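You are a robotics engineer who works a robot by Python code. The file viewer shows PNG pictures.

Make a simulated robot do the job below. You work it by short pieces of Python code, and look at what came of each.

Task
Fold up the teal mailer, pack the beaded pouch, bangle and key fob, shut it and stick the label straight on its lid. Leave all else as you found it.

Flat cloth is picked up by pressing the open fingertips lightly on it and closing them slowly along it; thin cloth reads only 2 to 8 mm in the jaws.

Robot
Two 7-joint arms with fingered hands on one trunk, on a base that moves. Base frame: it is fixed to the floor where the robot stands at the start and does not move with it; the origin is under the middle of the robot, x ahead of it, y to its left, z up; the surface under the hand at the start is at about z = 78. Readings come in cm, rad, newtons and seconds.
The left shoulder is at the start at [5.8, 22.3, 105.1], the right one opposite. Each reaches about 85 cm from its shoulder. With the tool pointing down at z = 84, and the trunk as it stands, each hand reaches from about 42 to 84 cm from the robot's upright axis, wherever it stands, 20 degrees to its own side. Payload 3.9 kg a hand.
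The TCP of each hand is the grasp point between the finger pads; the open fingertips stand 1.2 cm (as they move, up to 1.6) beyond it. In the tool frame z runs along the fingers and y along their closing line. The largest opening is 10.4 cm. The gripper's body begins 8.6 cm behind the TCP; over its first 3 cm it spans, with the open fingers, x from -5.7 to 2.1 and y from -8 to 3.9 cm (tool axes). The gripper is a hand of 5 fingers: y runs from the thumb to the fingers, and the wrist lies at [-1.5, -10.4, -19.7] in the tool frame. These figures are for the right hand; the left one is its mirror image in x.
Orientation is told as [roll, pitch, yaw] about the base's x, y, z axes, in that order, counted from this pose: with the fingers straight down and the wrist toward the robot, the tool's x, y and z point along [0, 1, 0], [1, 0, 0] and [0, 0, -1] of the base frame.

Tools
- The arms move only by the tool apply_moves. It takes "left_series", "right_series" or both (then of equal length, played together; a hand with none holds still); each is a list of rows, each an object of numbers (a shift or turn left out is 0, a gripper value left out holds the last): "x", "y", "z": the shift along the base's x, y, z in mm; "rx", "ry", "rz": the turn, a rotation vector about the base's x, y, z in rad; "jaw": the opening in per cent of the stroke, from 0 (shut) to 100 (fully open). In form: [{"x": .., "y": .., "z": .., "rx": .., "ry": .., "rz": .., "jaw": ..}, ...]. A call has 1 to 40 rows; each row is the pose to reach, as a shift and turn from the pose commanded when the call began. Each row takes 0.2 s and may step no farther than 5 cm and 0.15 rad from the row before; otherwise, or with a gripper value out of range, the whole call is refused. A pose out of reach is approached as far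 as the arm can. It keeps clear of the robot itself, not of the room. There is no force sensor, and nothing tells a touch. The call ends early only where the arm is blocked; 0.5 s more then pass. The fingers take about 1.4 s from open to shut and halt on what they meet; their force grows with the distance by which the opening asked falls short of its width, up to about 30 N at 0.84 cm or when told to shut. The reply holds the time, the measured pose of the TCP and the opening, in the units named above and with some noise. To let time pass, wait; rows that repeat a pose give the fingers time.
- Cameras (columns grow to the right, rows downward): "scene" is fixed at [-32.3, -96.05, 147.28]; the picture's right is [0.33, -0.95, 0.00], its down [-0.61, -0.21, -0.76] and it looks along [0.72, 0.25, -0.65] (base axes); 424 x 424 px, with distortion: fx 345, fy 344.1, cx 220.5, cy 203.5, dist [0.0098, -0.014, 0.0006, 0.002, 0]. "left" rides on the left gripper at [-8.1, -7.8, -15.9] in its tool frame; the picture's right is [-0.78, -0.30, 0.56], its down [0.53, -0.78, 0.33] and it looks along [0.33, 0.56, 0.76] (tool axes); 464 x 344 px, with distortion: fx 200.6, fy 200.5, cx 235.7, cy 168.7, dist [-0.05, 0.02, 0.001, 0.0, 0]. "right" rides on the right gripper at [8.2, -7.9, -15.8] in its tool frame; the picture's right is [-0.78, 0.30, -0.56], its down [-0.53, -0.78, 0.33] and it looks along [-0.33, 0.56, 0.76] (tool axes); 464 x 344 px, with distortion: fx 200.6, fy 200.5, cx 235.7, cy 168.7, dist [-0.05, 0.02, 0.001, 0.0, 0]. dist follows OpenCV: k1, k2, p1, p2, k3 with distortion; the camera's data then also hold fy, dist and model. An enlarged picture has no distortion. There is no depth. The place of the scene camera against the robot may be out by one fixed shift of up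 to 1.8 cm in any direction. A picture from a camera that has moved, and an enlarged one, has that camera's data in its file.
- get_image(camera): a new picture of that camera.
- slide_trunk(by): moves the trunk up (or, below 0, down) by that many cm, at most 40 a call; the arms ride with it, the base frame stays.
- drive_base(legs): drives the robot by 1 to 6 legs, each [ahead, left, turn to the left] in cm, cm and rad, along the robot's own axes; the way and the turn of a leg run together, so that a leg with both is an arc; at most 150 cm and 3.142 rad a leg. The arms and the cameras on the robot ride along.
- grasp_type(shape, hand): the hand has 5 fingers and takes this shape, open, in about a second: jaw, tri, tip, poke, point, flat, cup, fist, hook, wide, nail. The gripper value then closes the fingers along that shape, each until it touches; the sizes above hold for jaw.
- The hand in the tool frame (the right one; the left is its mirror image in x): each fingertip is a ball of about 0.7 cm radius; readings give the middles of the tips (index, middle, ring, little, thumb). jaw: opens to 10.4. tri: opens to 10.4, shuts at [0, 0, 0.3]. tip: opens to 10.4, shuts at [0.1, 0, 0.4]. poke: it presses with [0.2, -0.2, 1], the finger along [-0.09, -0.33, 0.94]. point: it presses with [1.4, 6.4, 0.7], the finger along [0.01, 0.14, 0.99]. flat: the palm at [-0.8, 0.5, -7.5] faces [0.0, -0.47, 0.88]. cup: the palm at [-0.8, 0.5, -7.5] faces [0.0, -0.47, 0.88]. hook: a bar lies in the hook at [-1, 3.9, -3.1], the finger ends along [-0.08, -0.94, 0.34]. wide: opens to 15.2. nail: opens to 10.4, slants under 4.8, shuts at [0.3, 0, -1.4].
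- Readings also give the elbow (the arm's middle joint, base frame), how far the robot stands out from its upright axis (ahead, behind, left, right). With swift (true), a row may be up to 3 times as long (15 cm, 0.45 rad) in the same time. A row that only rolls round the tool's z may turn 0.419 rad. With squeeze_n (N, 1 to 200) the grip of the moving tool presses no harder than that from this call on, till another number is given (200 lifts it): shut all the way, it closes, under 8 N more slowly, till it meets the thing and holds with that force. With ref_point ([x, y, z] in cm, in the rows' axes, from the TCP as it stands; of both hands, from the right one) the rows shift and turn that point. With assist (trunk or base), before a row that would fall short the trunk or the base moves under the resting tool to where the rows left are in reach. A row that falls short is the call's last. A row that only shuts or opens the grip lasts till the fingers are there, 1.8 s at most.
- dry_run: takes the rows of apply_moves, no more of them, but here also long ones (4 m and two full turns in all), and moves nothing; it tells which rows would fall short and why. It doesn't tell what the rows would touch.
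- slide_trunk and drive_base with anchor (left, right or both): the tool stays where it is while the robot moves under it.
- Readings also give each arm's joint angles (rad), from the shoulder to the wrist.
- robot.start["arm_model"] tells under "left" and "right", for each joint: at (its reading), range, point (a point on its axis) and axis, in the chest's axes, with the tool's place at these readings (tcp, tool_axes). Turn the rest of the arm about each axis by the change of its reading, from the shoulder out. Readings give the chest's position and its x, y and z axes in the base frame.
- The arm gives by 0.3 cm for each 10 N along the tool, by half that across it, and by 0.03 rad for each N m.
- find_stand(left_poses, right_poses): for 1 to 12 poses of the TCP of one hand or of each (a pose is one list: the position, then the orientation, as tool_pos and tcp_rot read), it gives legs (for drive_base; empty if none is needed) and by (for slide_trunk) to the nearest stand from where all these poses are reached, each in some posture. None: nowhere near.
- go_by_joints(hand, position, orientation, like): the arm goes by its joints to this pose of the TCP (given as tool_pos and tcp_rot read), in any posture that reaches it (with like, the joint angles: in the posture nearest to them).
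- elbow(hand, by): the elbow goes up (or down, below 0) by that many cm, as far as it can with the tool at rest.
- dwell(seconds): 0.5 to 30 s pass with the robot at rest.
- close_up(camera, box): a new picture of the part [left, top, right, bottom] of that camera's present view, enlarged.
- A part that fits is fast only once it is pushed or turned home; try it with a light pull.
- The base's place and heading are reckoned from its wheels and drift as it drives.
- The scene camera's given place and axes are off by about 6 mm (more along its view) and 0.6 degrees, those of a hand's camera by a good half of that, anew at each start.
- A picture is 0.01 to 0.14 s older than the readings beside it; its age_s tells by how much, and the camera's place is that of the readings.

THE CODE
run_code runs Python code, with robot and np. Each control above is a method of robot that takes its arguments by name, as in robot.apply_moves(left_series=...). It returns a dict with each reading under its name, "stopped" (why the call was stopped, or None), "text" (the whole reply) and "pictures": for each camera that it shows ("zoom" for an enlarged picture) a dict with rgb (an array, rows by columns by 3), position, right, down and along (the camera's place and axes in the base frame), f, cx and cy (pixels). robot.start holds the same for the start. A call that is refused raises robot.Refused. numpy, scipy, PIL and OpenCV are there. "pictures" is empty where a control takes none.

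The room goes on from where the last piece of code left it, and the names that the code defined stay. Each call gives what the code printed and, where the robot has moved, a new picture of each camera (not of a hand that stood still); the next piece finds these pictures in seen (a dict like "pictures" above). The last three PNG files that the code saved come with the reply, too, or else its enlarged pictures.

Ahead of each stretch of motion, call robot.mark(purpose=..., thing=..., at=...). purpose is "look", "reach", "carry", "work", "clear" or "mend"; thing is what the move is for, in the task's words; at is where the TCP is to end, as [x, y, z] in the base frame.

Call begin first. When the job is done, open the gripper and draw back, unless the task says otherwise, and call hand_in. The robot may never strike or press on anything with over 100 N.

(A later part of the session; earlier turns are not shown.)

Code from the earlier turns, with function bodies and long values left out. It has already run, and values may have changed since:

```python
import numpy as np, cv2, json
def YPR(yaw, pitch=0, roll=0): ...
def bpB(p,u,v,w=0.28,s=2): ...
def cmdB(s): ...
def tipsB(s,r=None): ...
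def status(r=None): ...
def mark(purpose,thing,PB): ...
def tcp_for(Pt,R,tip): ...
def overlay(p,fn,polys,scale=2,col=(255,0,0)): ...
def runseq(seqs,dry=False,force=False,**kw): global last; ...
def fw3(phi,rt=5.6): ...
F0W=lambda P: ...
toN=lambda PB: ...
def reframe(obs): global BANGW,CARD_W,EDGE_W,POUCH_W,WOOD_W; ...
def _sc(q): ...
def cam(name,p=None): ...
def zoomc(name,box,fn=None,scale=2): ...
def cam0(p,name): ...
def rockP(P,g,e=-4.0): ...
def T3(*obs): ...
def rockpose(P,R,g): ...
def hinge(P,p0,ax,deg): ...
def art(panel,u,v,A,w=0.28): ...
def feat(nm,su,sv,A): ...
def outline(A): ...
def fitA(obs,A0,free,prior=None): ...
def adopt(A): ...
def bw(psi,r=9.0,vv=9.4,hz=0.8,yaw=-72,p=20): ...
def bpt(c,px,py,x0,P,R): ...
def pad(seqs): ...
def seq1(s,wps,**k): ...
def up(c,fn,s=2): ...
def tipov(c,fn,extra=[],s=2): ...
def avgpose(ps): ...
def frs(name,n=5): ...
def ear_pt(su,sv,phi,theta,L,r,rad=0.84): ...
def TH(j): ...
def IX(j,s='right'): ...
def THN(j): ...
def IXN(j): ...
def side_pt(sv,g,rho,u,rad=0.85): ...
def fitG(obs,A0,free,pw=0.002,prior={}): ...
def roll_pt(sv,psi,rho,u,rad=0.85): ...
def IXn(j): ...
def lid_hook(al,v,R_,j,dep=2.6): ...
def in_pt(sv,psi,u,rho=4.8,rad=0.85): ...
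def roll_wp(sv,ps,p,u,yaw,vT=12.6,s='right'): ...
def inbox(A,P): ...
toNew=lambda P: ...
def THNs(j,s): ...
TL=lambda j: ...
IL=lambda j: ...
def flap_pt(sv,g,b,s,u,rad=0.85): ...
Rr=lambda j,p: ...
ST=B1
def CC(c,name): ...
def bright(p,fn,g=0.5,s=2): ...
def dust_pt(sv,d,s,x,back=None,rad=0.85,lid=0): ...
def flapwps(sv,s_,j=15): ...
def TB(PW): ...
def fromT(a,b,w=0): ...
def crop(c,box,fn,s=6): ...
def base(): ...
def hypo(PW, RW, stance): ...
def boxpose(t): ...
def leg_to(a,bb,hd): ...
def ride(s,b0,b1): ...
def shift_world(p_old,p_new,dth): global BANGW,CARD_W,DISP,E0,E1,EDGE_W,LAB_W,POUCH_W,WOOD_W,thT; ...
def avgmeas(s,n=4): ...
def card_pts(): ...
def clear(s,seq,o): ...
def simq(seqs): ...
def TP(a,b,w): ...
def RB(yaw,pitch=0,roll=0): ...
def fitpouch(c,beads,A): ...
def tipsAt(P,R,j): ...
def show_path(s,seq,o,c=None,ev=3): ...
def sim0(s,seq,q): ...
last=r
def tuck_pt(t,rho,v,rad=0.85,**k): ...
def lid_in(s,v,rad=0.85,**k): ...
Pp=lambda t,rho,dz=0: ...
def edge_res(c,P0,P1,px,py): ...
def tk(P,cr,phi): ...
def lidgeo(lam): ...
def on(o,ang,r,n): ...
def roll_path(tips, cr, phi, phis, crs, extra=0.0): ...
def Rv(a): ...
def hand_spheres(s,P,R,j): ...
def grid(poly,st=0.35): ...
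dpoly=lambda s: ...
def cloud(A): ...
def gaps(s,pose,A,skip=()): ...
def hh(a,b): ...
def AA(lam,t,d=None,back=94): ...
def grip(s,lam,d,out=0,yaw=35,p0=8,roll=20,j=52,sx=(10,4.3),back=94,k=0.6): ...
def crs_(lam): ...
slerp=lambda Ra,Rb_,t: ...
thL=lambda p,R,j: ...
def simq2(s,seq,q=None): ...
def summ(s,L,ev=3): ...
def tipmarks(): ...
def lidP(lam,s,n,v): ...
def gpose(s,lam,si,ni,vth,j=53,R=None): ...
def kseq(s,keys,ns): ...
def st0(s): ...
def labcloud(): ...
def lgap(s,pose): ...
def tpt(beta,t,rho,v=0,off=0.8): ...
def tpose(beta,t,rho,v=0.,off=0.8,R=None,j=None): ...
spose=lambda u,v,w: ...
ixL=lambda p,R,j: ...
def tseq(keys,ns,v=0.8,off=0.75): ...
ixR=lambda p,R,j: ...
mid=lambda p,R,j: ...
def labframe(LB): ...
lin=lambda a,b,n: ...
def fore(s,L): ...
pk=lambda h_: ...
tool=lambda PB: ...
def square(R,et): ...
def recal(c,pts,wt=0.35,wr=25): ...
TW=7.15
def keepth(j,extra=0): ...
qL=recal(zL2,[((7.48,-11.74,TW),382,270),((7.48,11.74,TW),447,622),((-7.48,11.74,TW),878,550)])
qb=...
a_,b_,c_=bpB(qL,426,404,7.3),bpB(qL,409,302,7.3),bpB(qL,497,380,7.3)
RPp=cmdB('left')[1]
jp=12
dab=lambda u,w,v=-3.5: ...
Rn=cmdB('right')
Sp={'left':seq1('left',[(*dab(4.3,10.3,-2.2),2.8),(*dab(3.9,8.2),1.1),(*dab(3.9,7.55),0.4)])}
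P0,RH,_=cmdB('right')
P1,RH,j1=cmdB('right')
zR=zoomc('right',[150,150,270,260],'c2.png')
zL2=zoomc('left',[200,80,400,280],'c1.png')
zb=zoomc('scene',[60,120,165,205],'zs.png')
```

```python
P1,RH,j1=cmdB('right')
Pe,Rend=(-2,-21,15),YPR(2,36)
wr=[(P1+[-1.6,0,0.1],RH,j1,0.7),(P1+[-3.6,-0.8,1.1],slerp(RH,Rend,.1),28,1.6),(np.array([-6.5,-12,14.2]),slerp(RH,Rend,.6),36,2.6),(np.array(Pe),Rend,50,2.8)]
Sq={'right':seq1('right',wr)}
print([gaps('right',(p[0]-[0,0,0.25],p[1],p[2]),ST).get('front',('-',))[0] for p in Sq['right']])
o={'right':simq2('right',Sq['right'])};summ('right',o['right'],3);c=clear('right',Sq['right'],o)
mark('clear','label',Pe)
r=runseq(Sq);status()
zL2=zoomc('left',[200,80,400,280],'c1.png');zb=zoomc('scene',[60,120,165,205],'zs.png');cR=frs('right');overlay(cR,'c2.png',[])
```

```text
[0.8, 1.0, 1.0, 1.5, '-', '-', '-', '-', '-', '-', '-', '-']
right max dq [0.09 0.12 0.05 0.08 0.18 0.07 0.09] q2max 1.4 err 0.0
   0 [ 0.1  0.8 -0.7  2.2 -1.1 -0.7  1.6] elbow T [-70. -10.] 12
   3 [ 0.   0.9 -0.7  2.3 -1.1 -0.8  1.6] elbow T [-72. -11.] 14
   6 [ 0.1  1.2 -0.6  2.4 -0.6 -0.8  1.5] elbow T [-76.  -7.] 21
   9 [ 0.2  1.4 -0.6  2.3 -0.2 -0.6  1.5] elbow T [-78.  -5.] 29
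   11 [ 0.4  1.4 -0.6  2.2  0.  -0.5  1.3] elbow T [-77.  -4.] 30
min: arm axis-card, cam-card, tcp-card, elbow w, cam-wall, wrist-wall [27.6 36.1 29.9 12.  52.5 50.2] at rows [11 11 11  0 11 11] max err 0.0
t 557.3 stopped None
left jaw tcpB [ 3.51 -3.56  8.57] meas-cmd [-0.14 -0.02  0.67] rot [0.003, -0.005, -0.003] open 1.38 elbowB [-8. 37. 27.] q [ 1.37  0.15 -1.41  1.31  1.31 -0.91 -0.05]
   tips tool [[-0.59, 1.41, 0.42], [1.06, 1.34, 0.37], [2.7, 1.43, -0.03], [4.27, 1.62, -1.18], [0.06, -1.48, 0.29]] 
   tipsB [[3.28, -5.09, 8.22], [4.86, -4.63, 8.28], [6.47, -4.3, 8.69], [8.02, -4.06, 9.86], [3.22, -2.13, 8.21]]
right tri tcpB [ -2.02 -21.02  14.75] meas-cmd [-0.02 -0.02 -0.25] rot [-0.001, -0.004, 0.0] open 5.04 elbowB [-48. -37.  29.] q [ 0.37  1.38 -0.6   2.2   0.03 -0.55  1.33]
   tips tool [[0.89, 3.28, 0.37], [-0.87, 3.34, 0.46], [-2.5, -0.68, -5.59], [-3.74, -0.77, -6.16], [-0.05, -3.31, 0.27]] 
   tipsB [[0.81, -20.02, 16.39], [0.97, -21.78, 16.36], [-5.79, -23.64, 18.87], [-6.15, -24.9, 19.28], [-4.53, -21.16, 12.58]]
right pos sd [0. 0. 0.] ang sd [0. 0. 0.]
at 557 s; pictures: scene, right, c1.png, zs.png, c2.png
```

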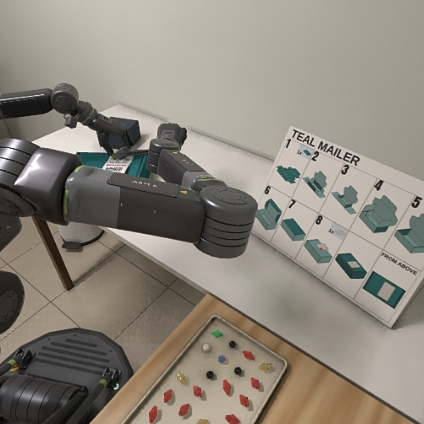

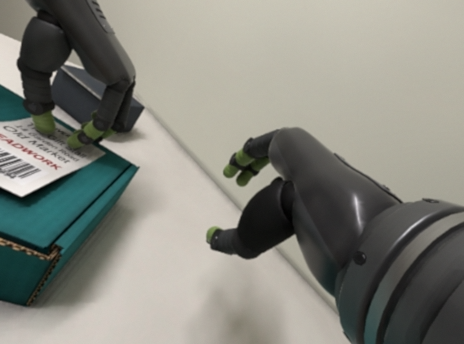

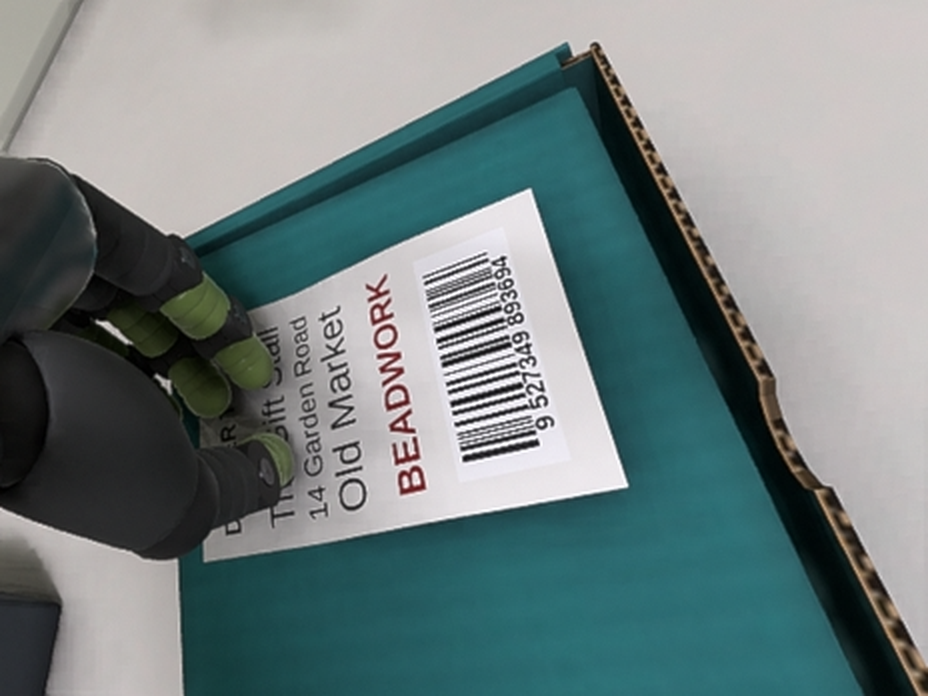

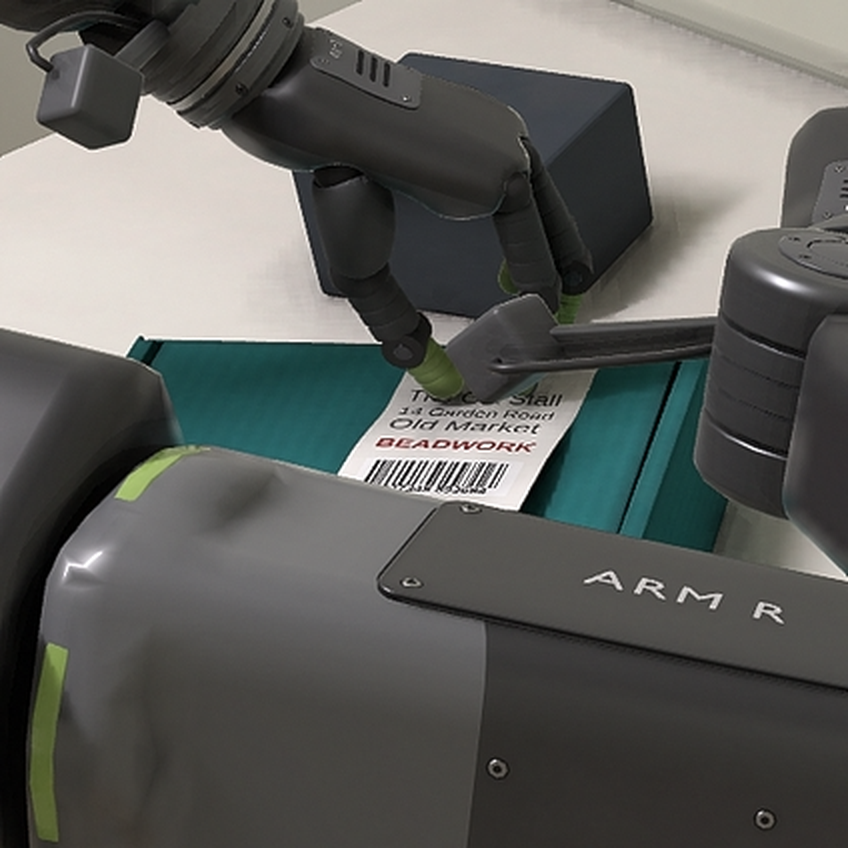

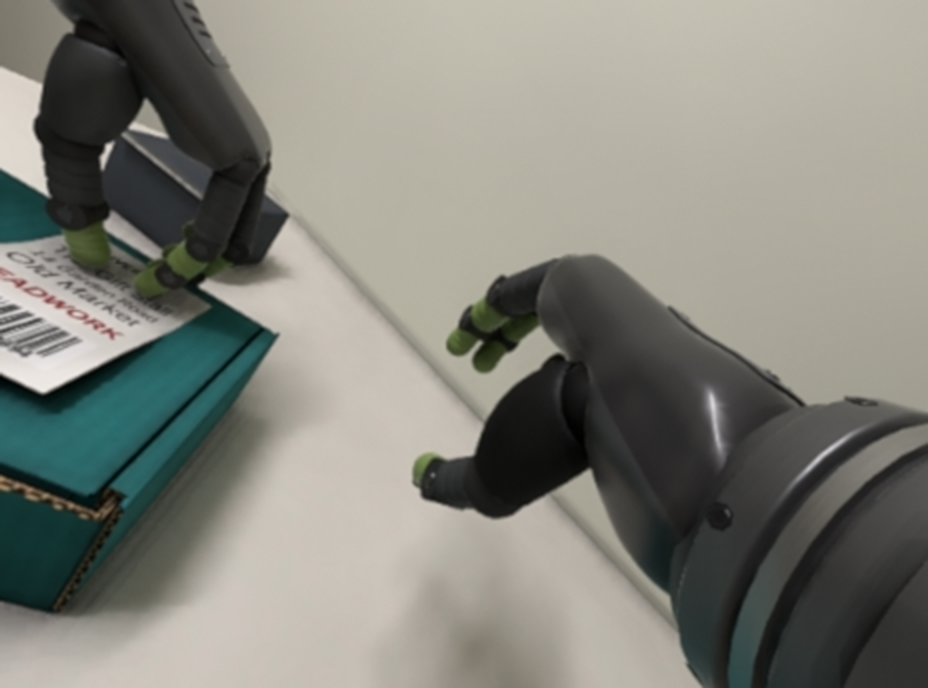

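```python
def hop(u0,u1,w0,w1,top,v=-3.5):
    return [dab(u0,w0+0.9,v),dab(u0+(u1-u0)*0.25,top,v),dab(u0+(u1-u0)*0.8,top,v),dab(u1,top-0.6,v),dab(u1,w1+0.5,v),dab(u1,w1,v),dab(u1,w1,v)]
Su={'left':hop(3.9,1.1,7.55,7.5,9.1)+hop(1.1,-1.6,7.5,7.4,9.1)}
print([hh(p,cmdB('right'))[0] for p in Su['left'][::4]])
mark('work','label',dab(-4,7.3)[0])
r=runseq(Su);status()
zL2=zoomc('left',[160,80,400,300],'c1.png');zR=zoomc('right',[0,90,160,240],'c2.png')
```

```text
[12.3, 12.1, 11.8, 12.4]
t 560.4 stopped None
left jaw tcpB [-2.03 -3.44  8.36] meas-cmd [-0.18  0.1   0.61] rot [0.003, -0.005, -0.003] open 1.41 elbowB [-8. 38. 27.] q [ 1.35  0.2  -1.46  1.53  1.16 -0.93  0.18]
   tips tool [[-0.59, 1.41, 0.42], [1.06, 1.34, 0.37], [2.7, 1.43, -0.03], [4.27, 1.62, -1.18], [-0.01, -1.44, 0.29]] 
   tipsB [[-2.26, -4.97, 8.01], [-0.67, -4.51, 8.07], [0.93, -4.19, 8.48], [2.48, -3.94, 9.65], [-2.37, -2.06, 8.0]]
right tri tcpB [ -2.11 -20.85  14.79] meas-cmd [-0.11  0.15 -0.21] rot [-0.001, -0.005, 0.0] open 5.05 elbowB [-48. -37.  29.] q [ 0.37  1.38 -0.6   2.2   0.02 -0.55  1.34]
   tips tool [[0.89, 3.28, 0.37], [-0.87, 3.34, 0.46], [-2.5, -0.68, -5.59], [-3.74, -0.77, -6.16], [-0.05, -3.31, 0.27]] 
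   tipsB [[0.72, -19.85, 16.43], [0.89, -21.61, 16.4], [-5.87, -23.47, 18.9], [-6.24, -24.73, 19.31], [-4.61, -20.99, 12.62]]
at 560 s; pictures: scene, left, c1.png, c2.png
```

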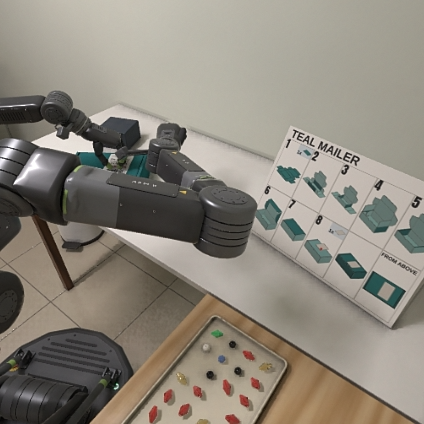

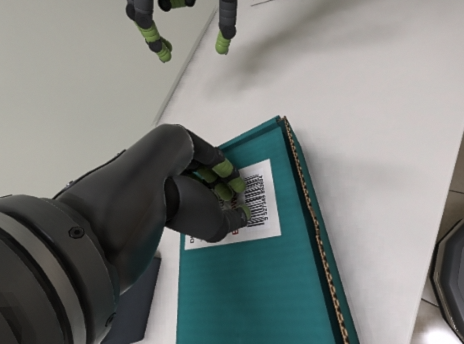

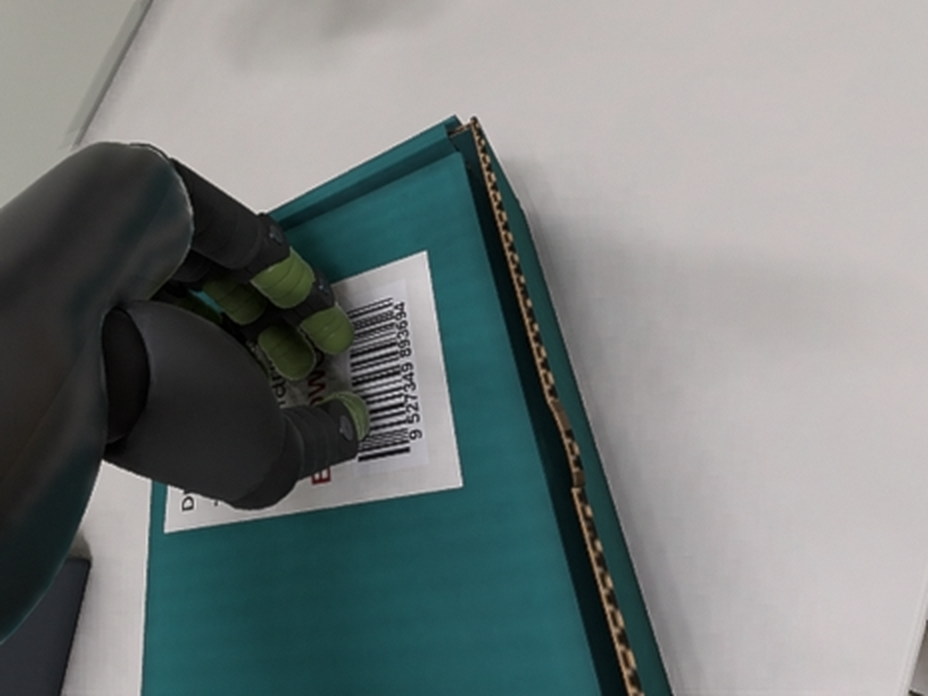

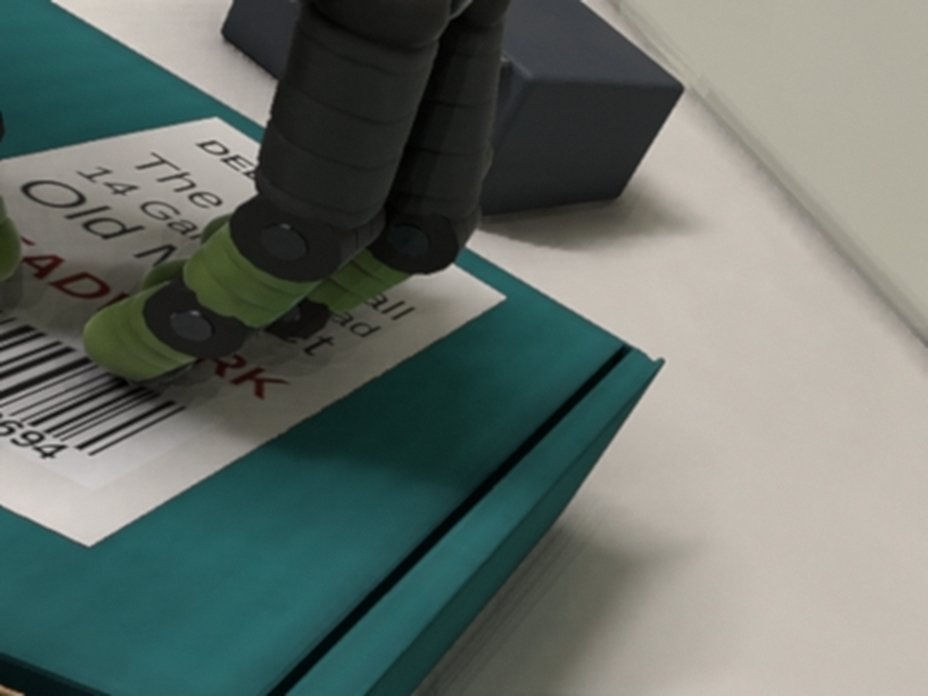

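```python
Sv={'left':hop(-1.6,-3.7,7.4,7.33,8.9)}
r=runseq(Sv);print(tipsB('left',last).round(2).tolist())
PL0,RL0,_=cmdB('left');Pe=np.array([1.0,12.0,19.0]);Re=YPR(-62,12)
Sw={'left':seq1('left',[(PL0+[0,0,2.6],RL0,12,1.2),(PL0+[1.5,5,8],slerp(RL0,Re,.5),35,2.8),(Pe,Re,60,3.0)])}
summ('left',simq2('left',Sw['left']),4)
mark('clear','label',Pe)
r=runseq(Sw);status()
zL2=zoomc('left',[240,10,464,260],'c1.png');zR=zoomc('right',[0,70,170,320],'c2.png');zb=zoomc('scene',[60,120,165,205],'zs.png')
```

```text
[[-4.17, -4.95, 7.85], [-2.59, -4.49, 7.9], [-0.98, -4.16, 8.32], [0.57, -3.91, 9.48], [-4.28, -1.97, 7.82]]
left max dq [0.02 0.09 0.03 0.08 0.02 0.02 0.07] q2max 0.71 err 0.0
   0 [ 1.4  0.2 -1.5  1.6  1.1 -0.9  0.3] elbow T [  8. -14.] 27
   4 [ 1.4  0.3 -1.4  1.8  1.1 -1.   0.4] elbow T [ 12. -17.] 29
   8 [ 1.4  0.7 -1.3  2.   1.2 -1.   0.4] elbow T [ 18. -25.] 30
   9 [ 1.4  0.7 -1.3  2.   1.2 -1.   0.4] elbow T [ 19. -26.] 30
t 564.5 stopped None
left jaw tcpB [ 0.93 12.28 19.05] meas-cmd [-0.07  0.28  0.05] rot [0.008, -0.006, 0.0] open 6.22 elbowB [-12.  54.  31.] q [ 1.43  0.72 -1.29  2.    1.17 -0.96  0.4 ]
   tips tool [[-0.56, 3.64, 0.34], [1.14, 3.85, 0.37], [2.68, 3.74, -0.03], [4.27, 4.13, -1.22], [0.0, -3.91, 0.36]] 
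   tipsB [[2.14, 8.8, 19.46], [3.74, 9.42, 19.49], [5.01, 10.3, 19.87], [6.47, 10.92, 21.13], [-0.82, 15.6, 17.91]]
right tri tcpB [ -2.15 -20.91  14.85] meas-cmd [-0.15  0.09 -0.15] rot [-0.001, -0.005, -0.002] open 5.05 elbowB [-48. -38.  29.] q [ 0.36  1.38 -0.6   2.2   0.02 -0.55  1.34]
   tips tool [[0.89, 3.28, 0.37], [-0.87, 3.34, 0.46], [-2.5, -0.68, -5.59], [-3.74, -0.77, -6.16], [-0.05, -3.31, 0.27]] 
   tipsB [[0.68, -19.92, 16.49], [0.84, -21.67, 16.46], [-5.92, -23.53, 18.96], [-6.29, -24.78, 19.37], [-4.65, -21.04, 12.68]]
at 564 s; pictures: scene, left, c1.png, c2.png, zs.png
```

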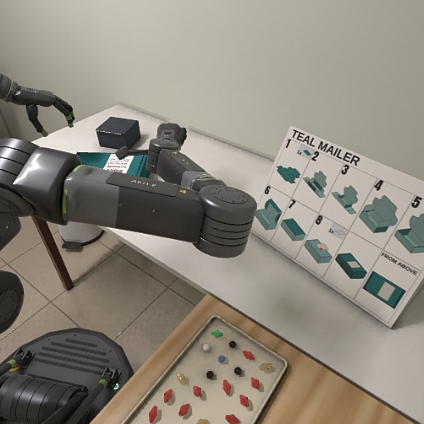

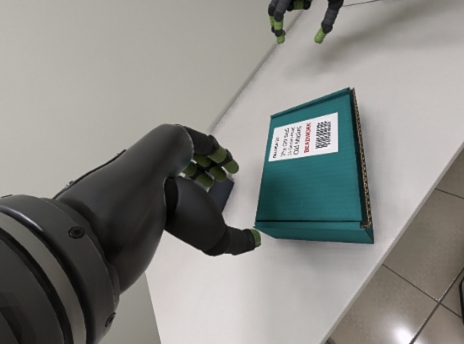

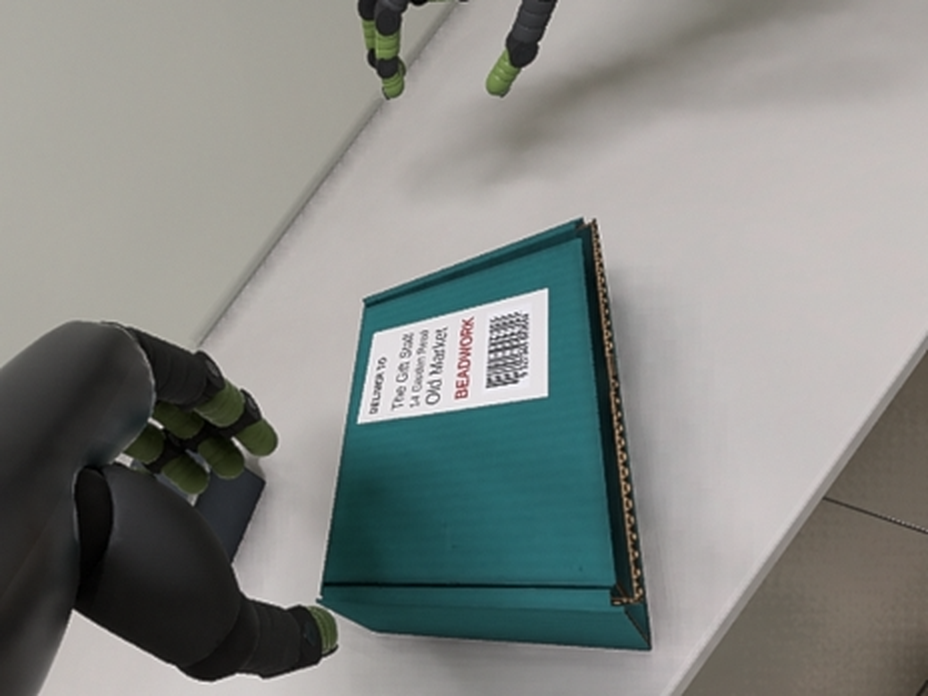

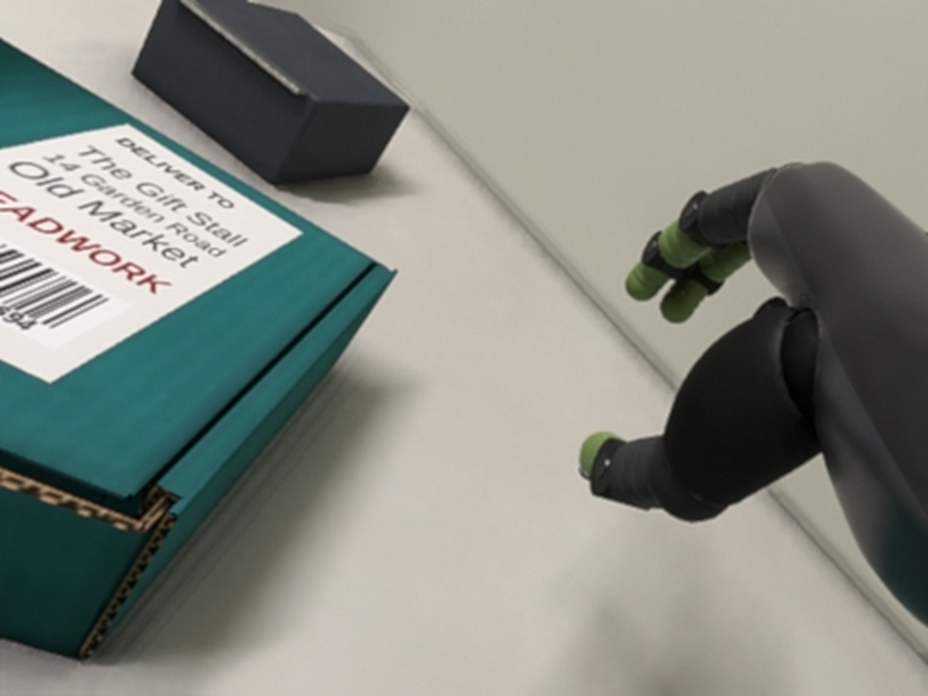

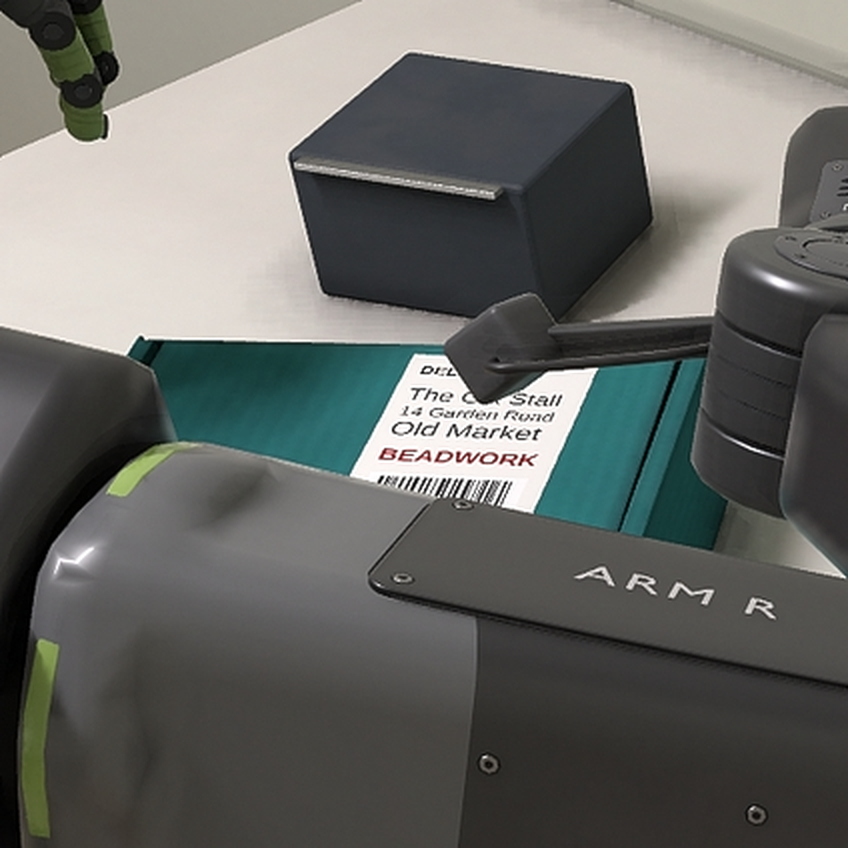

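```python
from PIL import Image
r1 = robot.get_image(camera="scene")
r2 = robot.get_image(camera="left")
r3 = robot.get_image(camera="right")
for nm, r in (("scene", r1), ("left", r2), ("right", r3)):
    p = list(r["pictures"].values())[0]
    im = Image.fromarray(np.asarray(p["rgb"]).astype(np.uint8))
    im = im.resize((im.width*2, im.height*2), Image.LANCZOS)
    im.save(f"final_{nm}.png")
print(r3["text"][:1500])
```

```text
taken
at 564 s; pictures: final_scene.png, final_left.png, final_right.png
```

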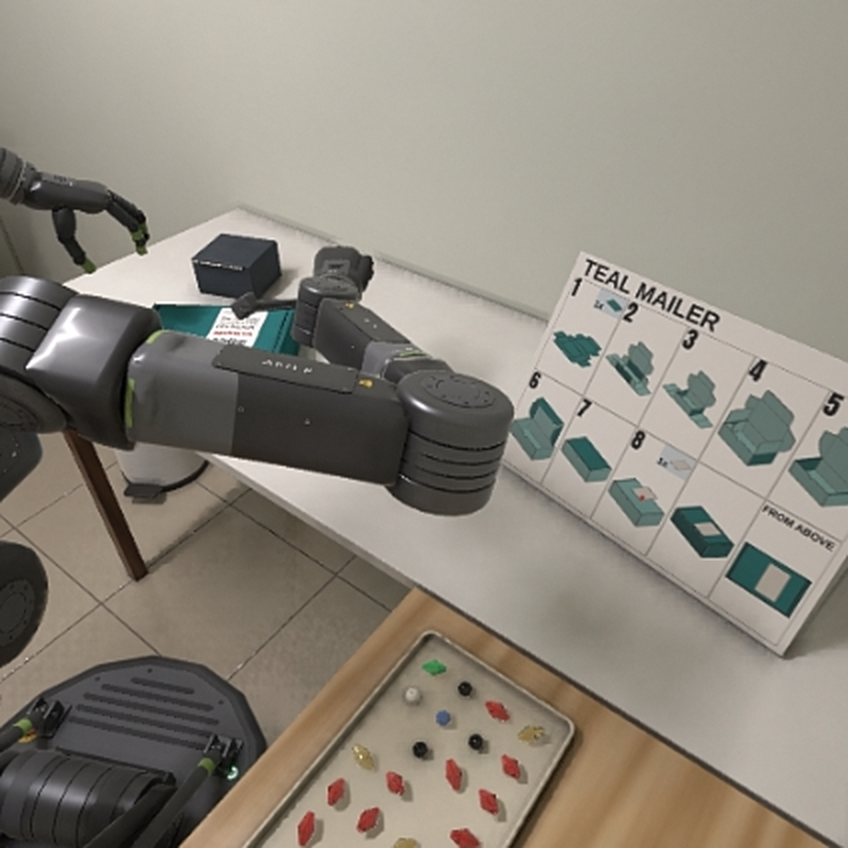

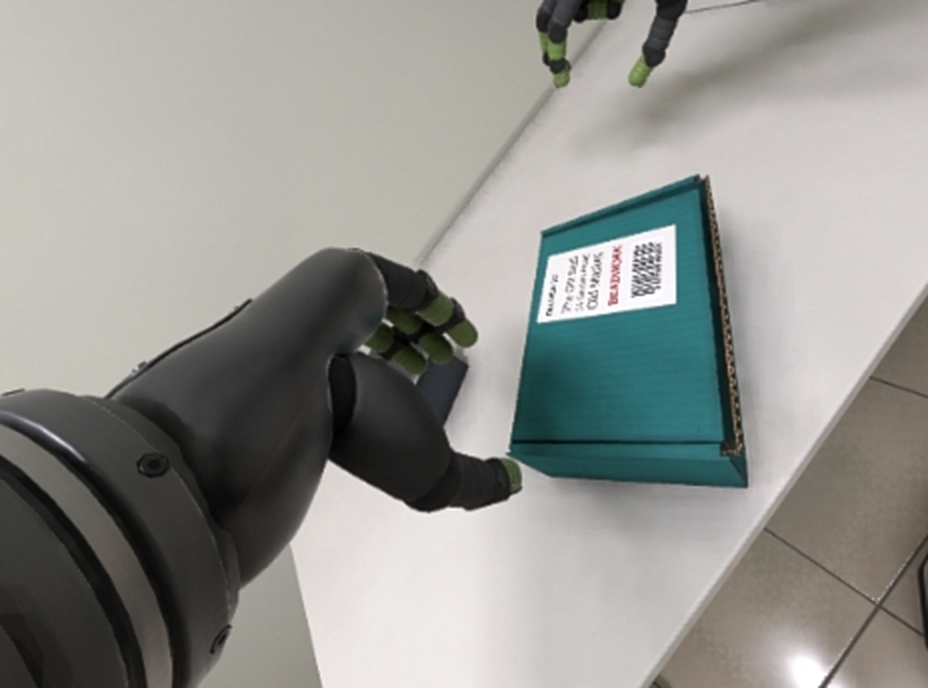

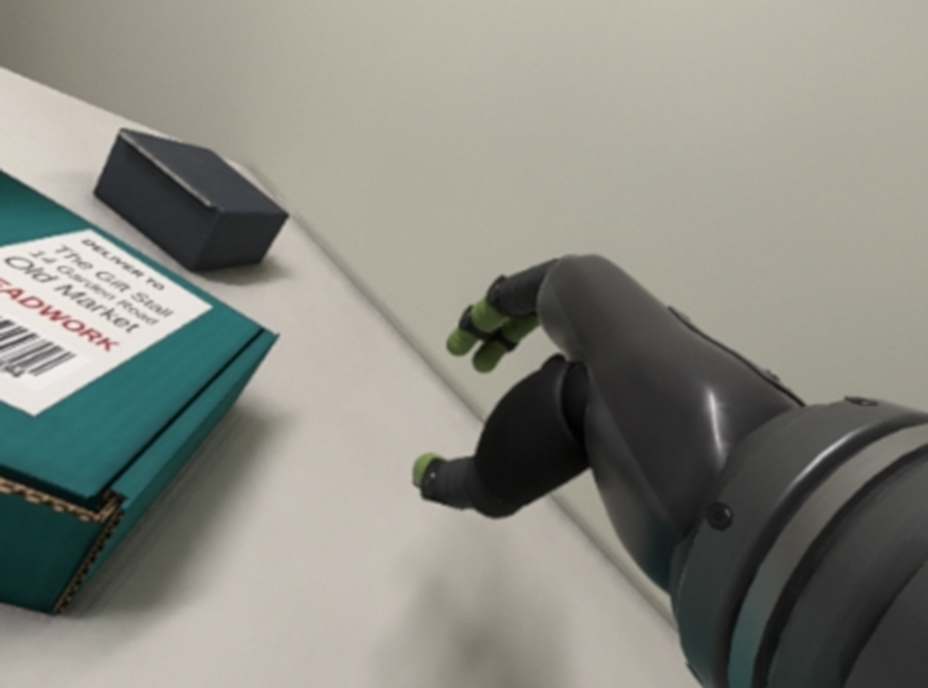

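```python
import cv2
r = robot.close_up(camera="left", box=[240, 75, 410, 255])
p = r["pictures"]["zoom"]
rgb = np.asarray(p["rgb"]).astype(np.uint8)
print(rgb.shape, p["f"], p["cx"], p["cy"], p["position"])
Image.fromarray(rgb).resize((rgb.shape[1]*2, rgb.shape[0]*2), Image.LANCZOS).save("final_zoom.png")
# rectify onto a horizontal plane (angles do not depend on plane height)
C = np.array(p["position"], float); R_ = np.array(p["right"], float); D_ = np.array(p["down"], float); A_ = np.array(p["along"], float)
def bp_(u, v, z):
    d = A_ + R_*(u-p["cx"])/p["f"] + D_*(v-p["cy"])/p["f"]
    return C + d*(z-C[2])/d[2]
zl = 78+6.0
c0 = bp_(rgb.shape[1]/2, rgb.shape[0]/2, zl)
print("centre", c0)
S = 25.0; N = 900
ii, jj = np.meshgrid(np.arange(N), np.arange(N), indexing="ij")
X = c0[0] + (N/2-ii)/S; Y = c0[1] + (N/2-jj)/S
Pw = np.stack([X-C[0], Y-C[1], np.full_like(X, zl-C[2])], -1)
zc = Pw@A_
u = (Pw@R_)/zc*p["f"]+p["cx"]; v = (Pw@D_)/zc*p["f"]+p["cy"]
top = cv2.remap(rgb, u.astype(np.float32), v.astype(np.float32), cv2.INTER_CUBIC)
Image.fromarray(top).save("final_top.png")
```

```text
(348, 464, 3) 376.0 59.3 181.7 [ 25.1  -19.74 111.15]
centre [ 38.13 -33.85  84.  ]
at 564 s; pictures: final_zoom.png, final_top.png
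```

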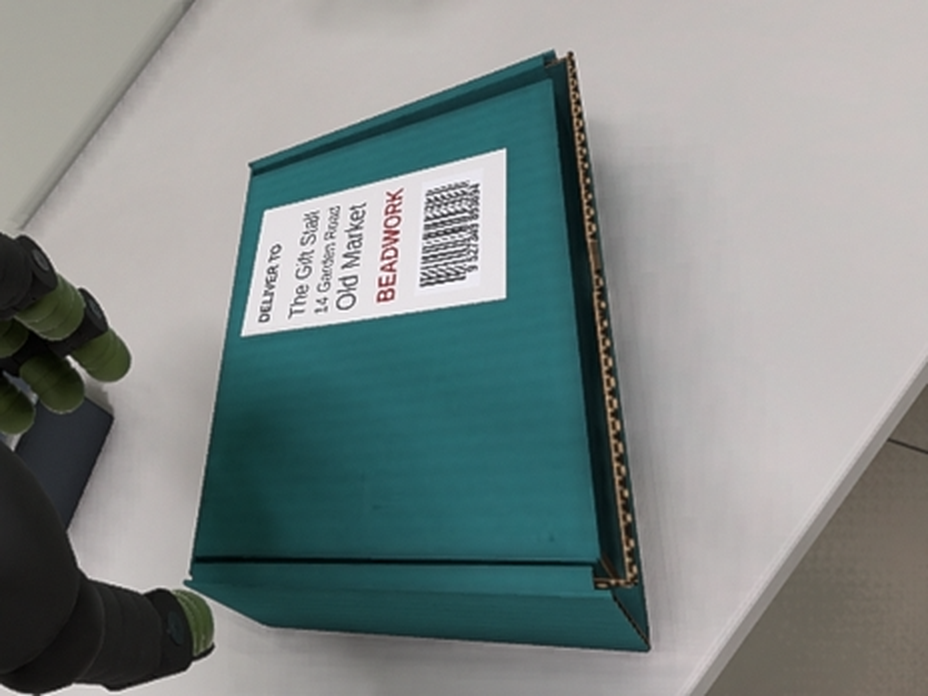

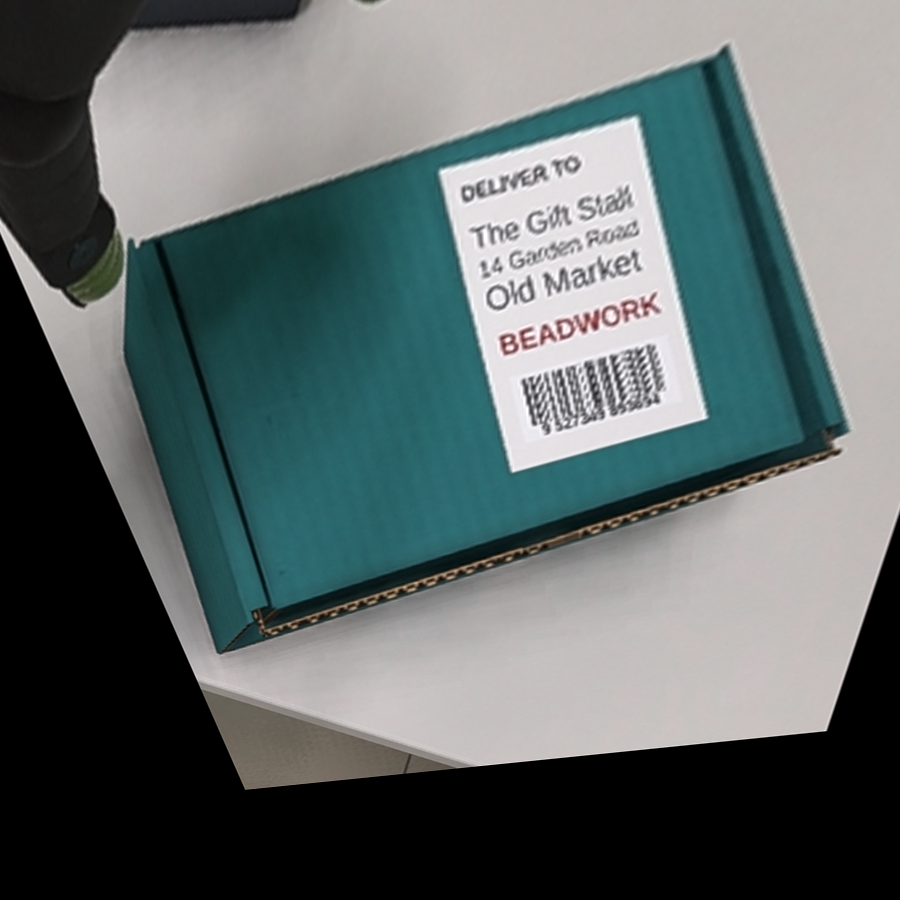

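Request:
hand_in()

```text
Handed in.
```

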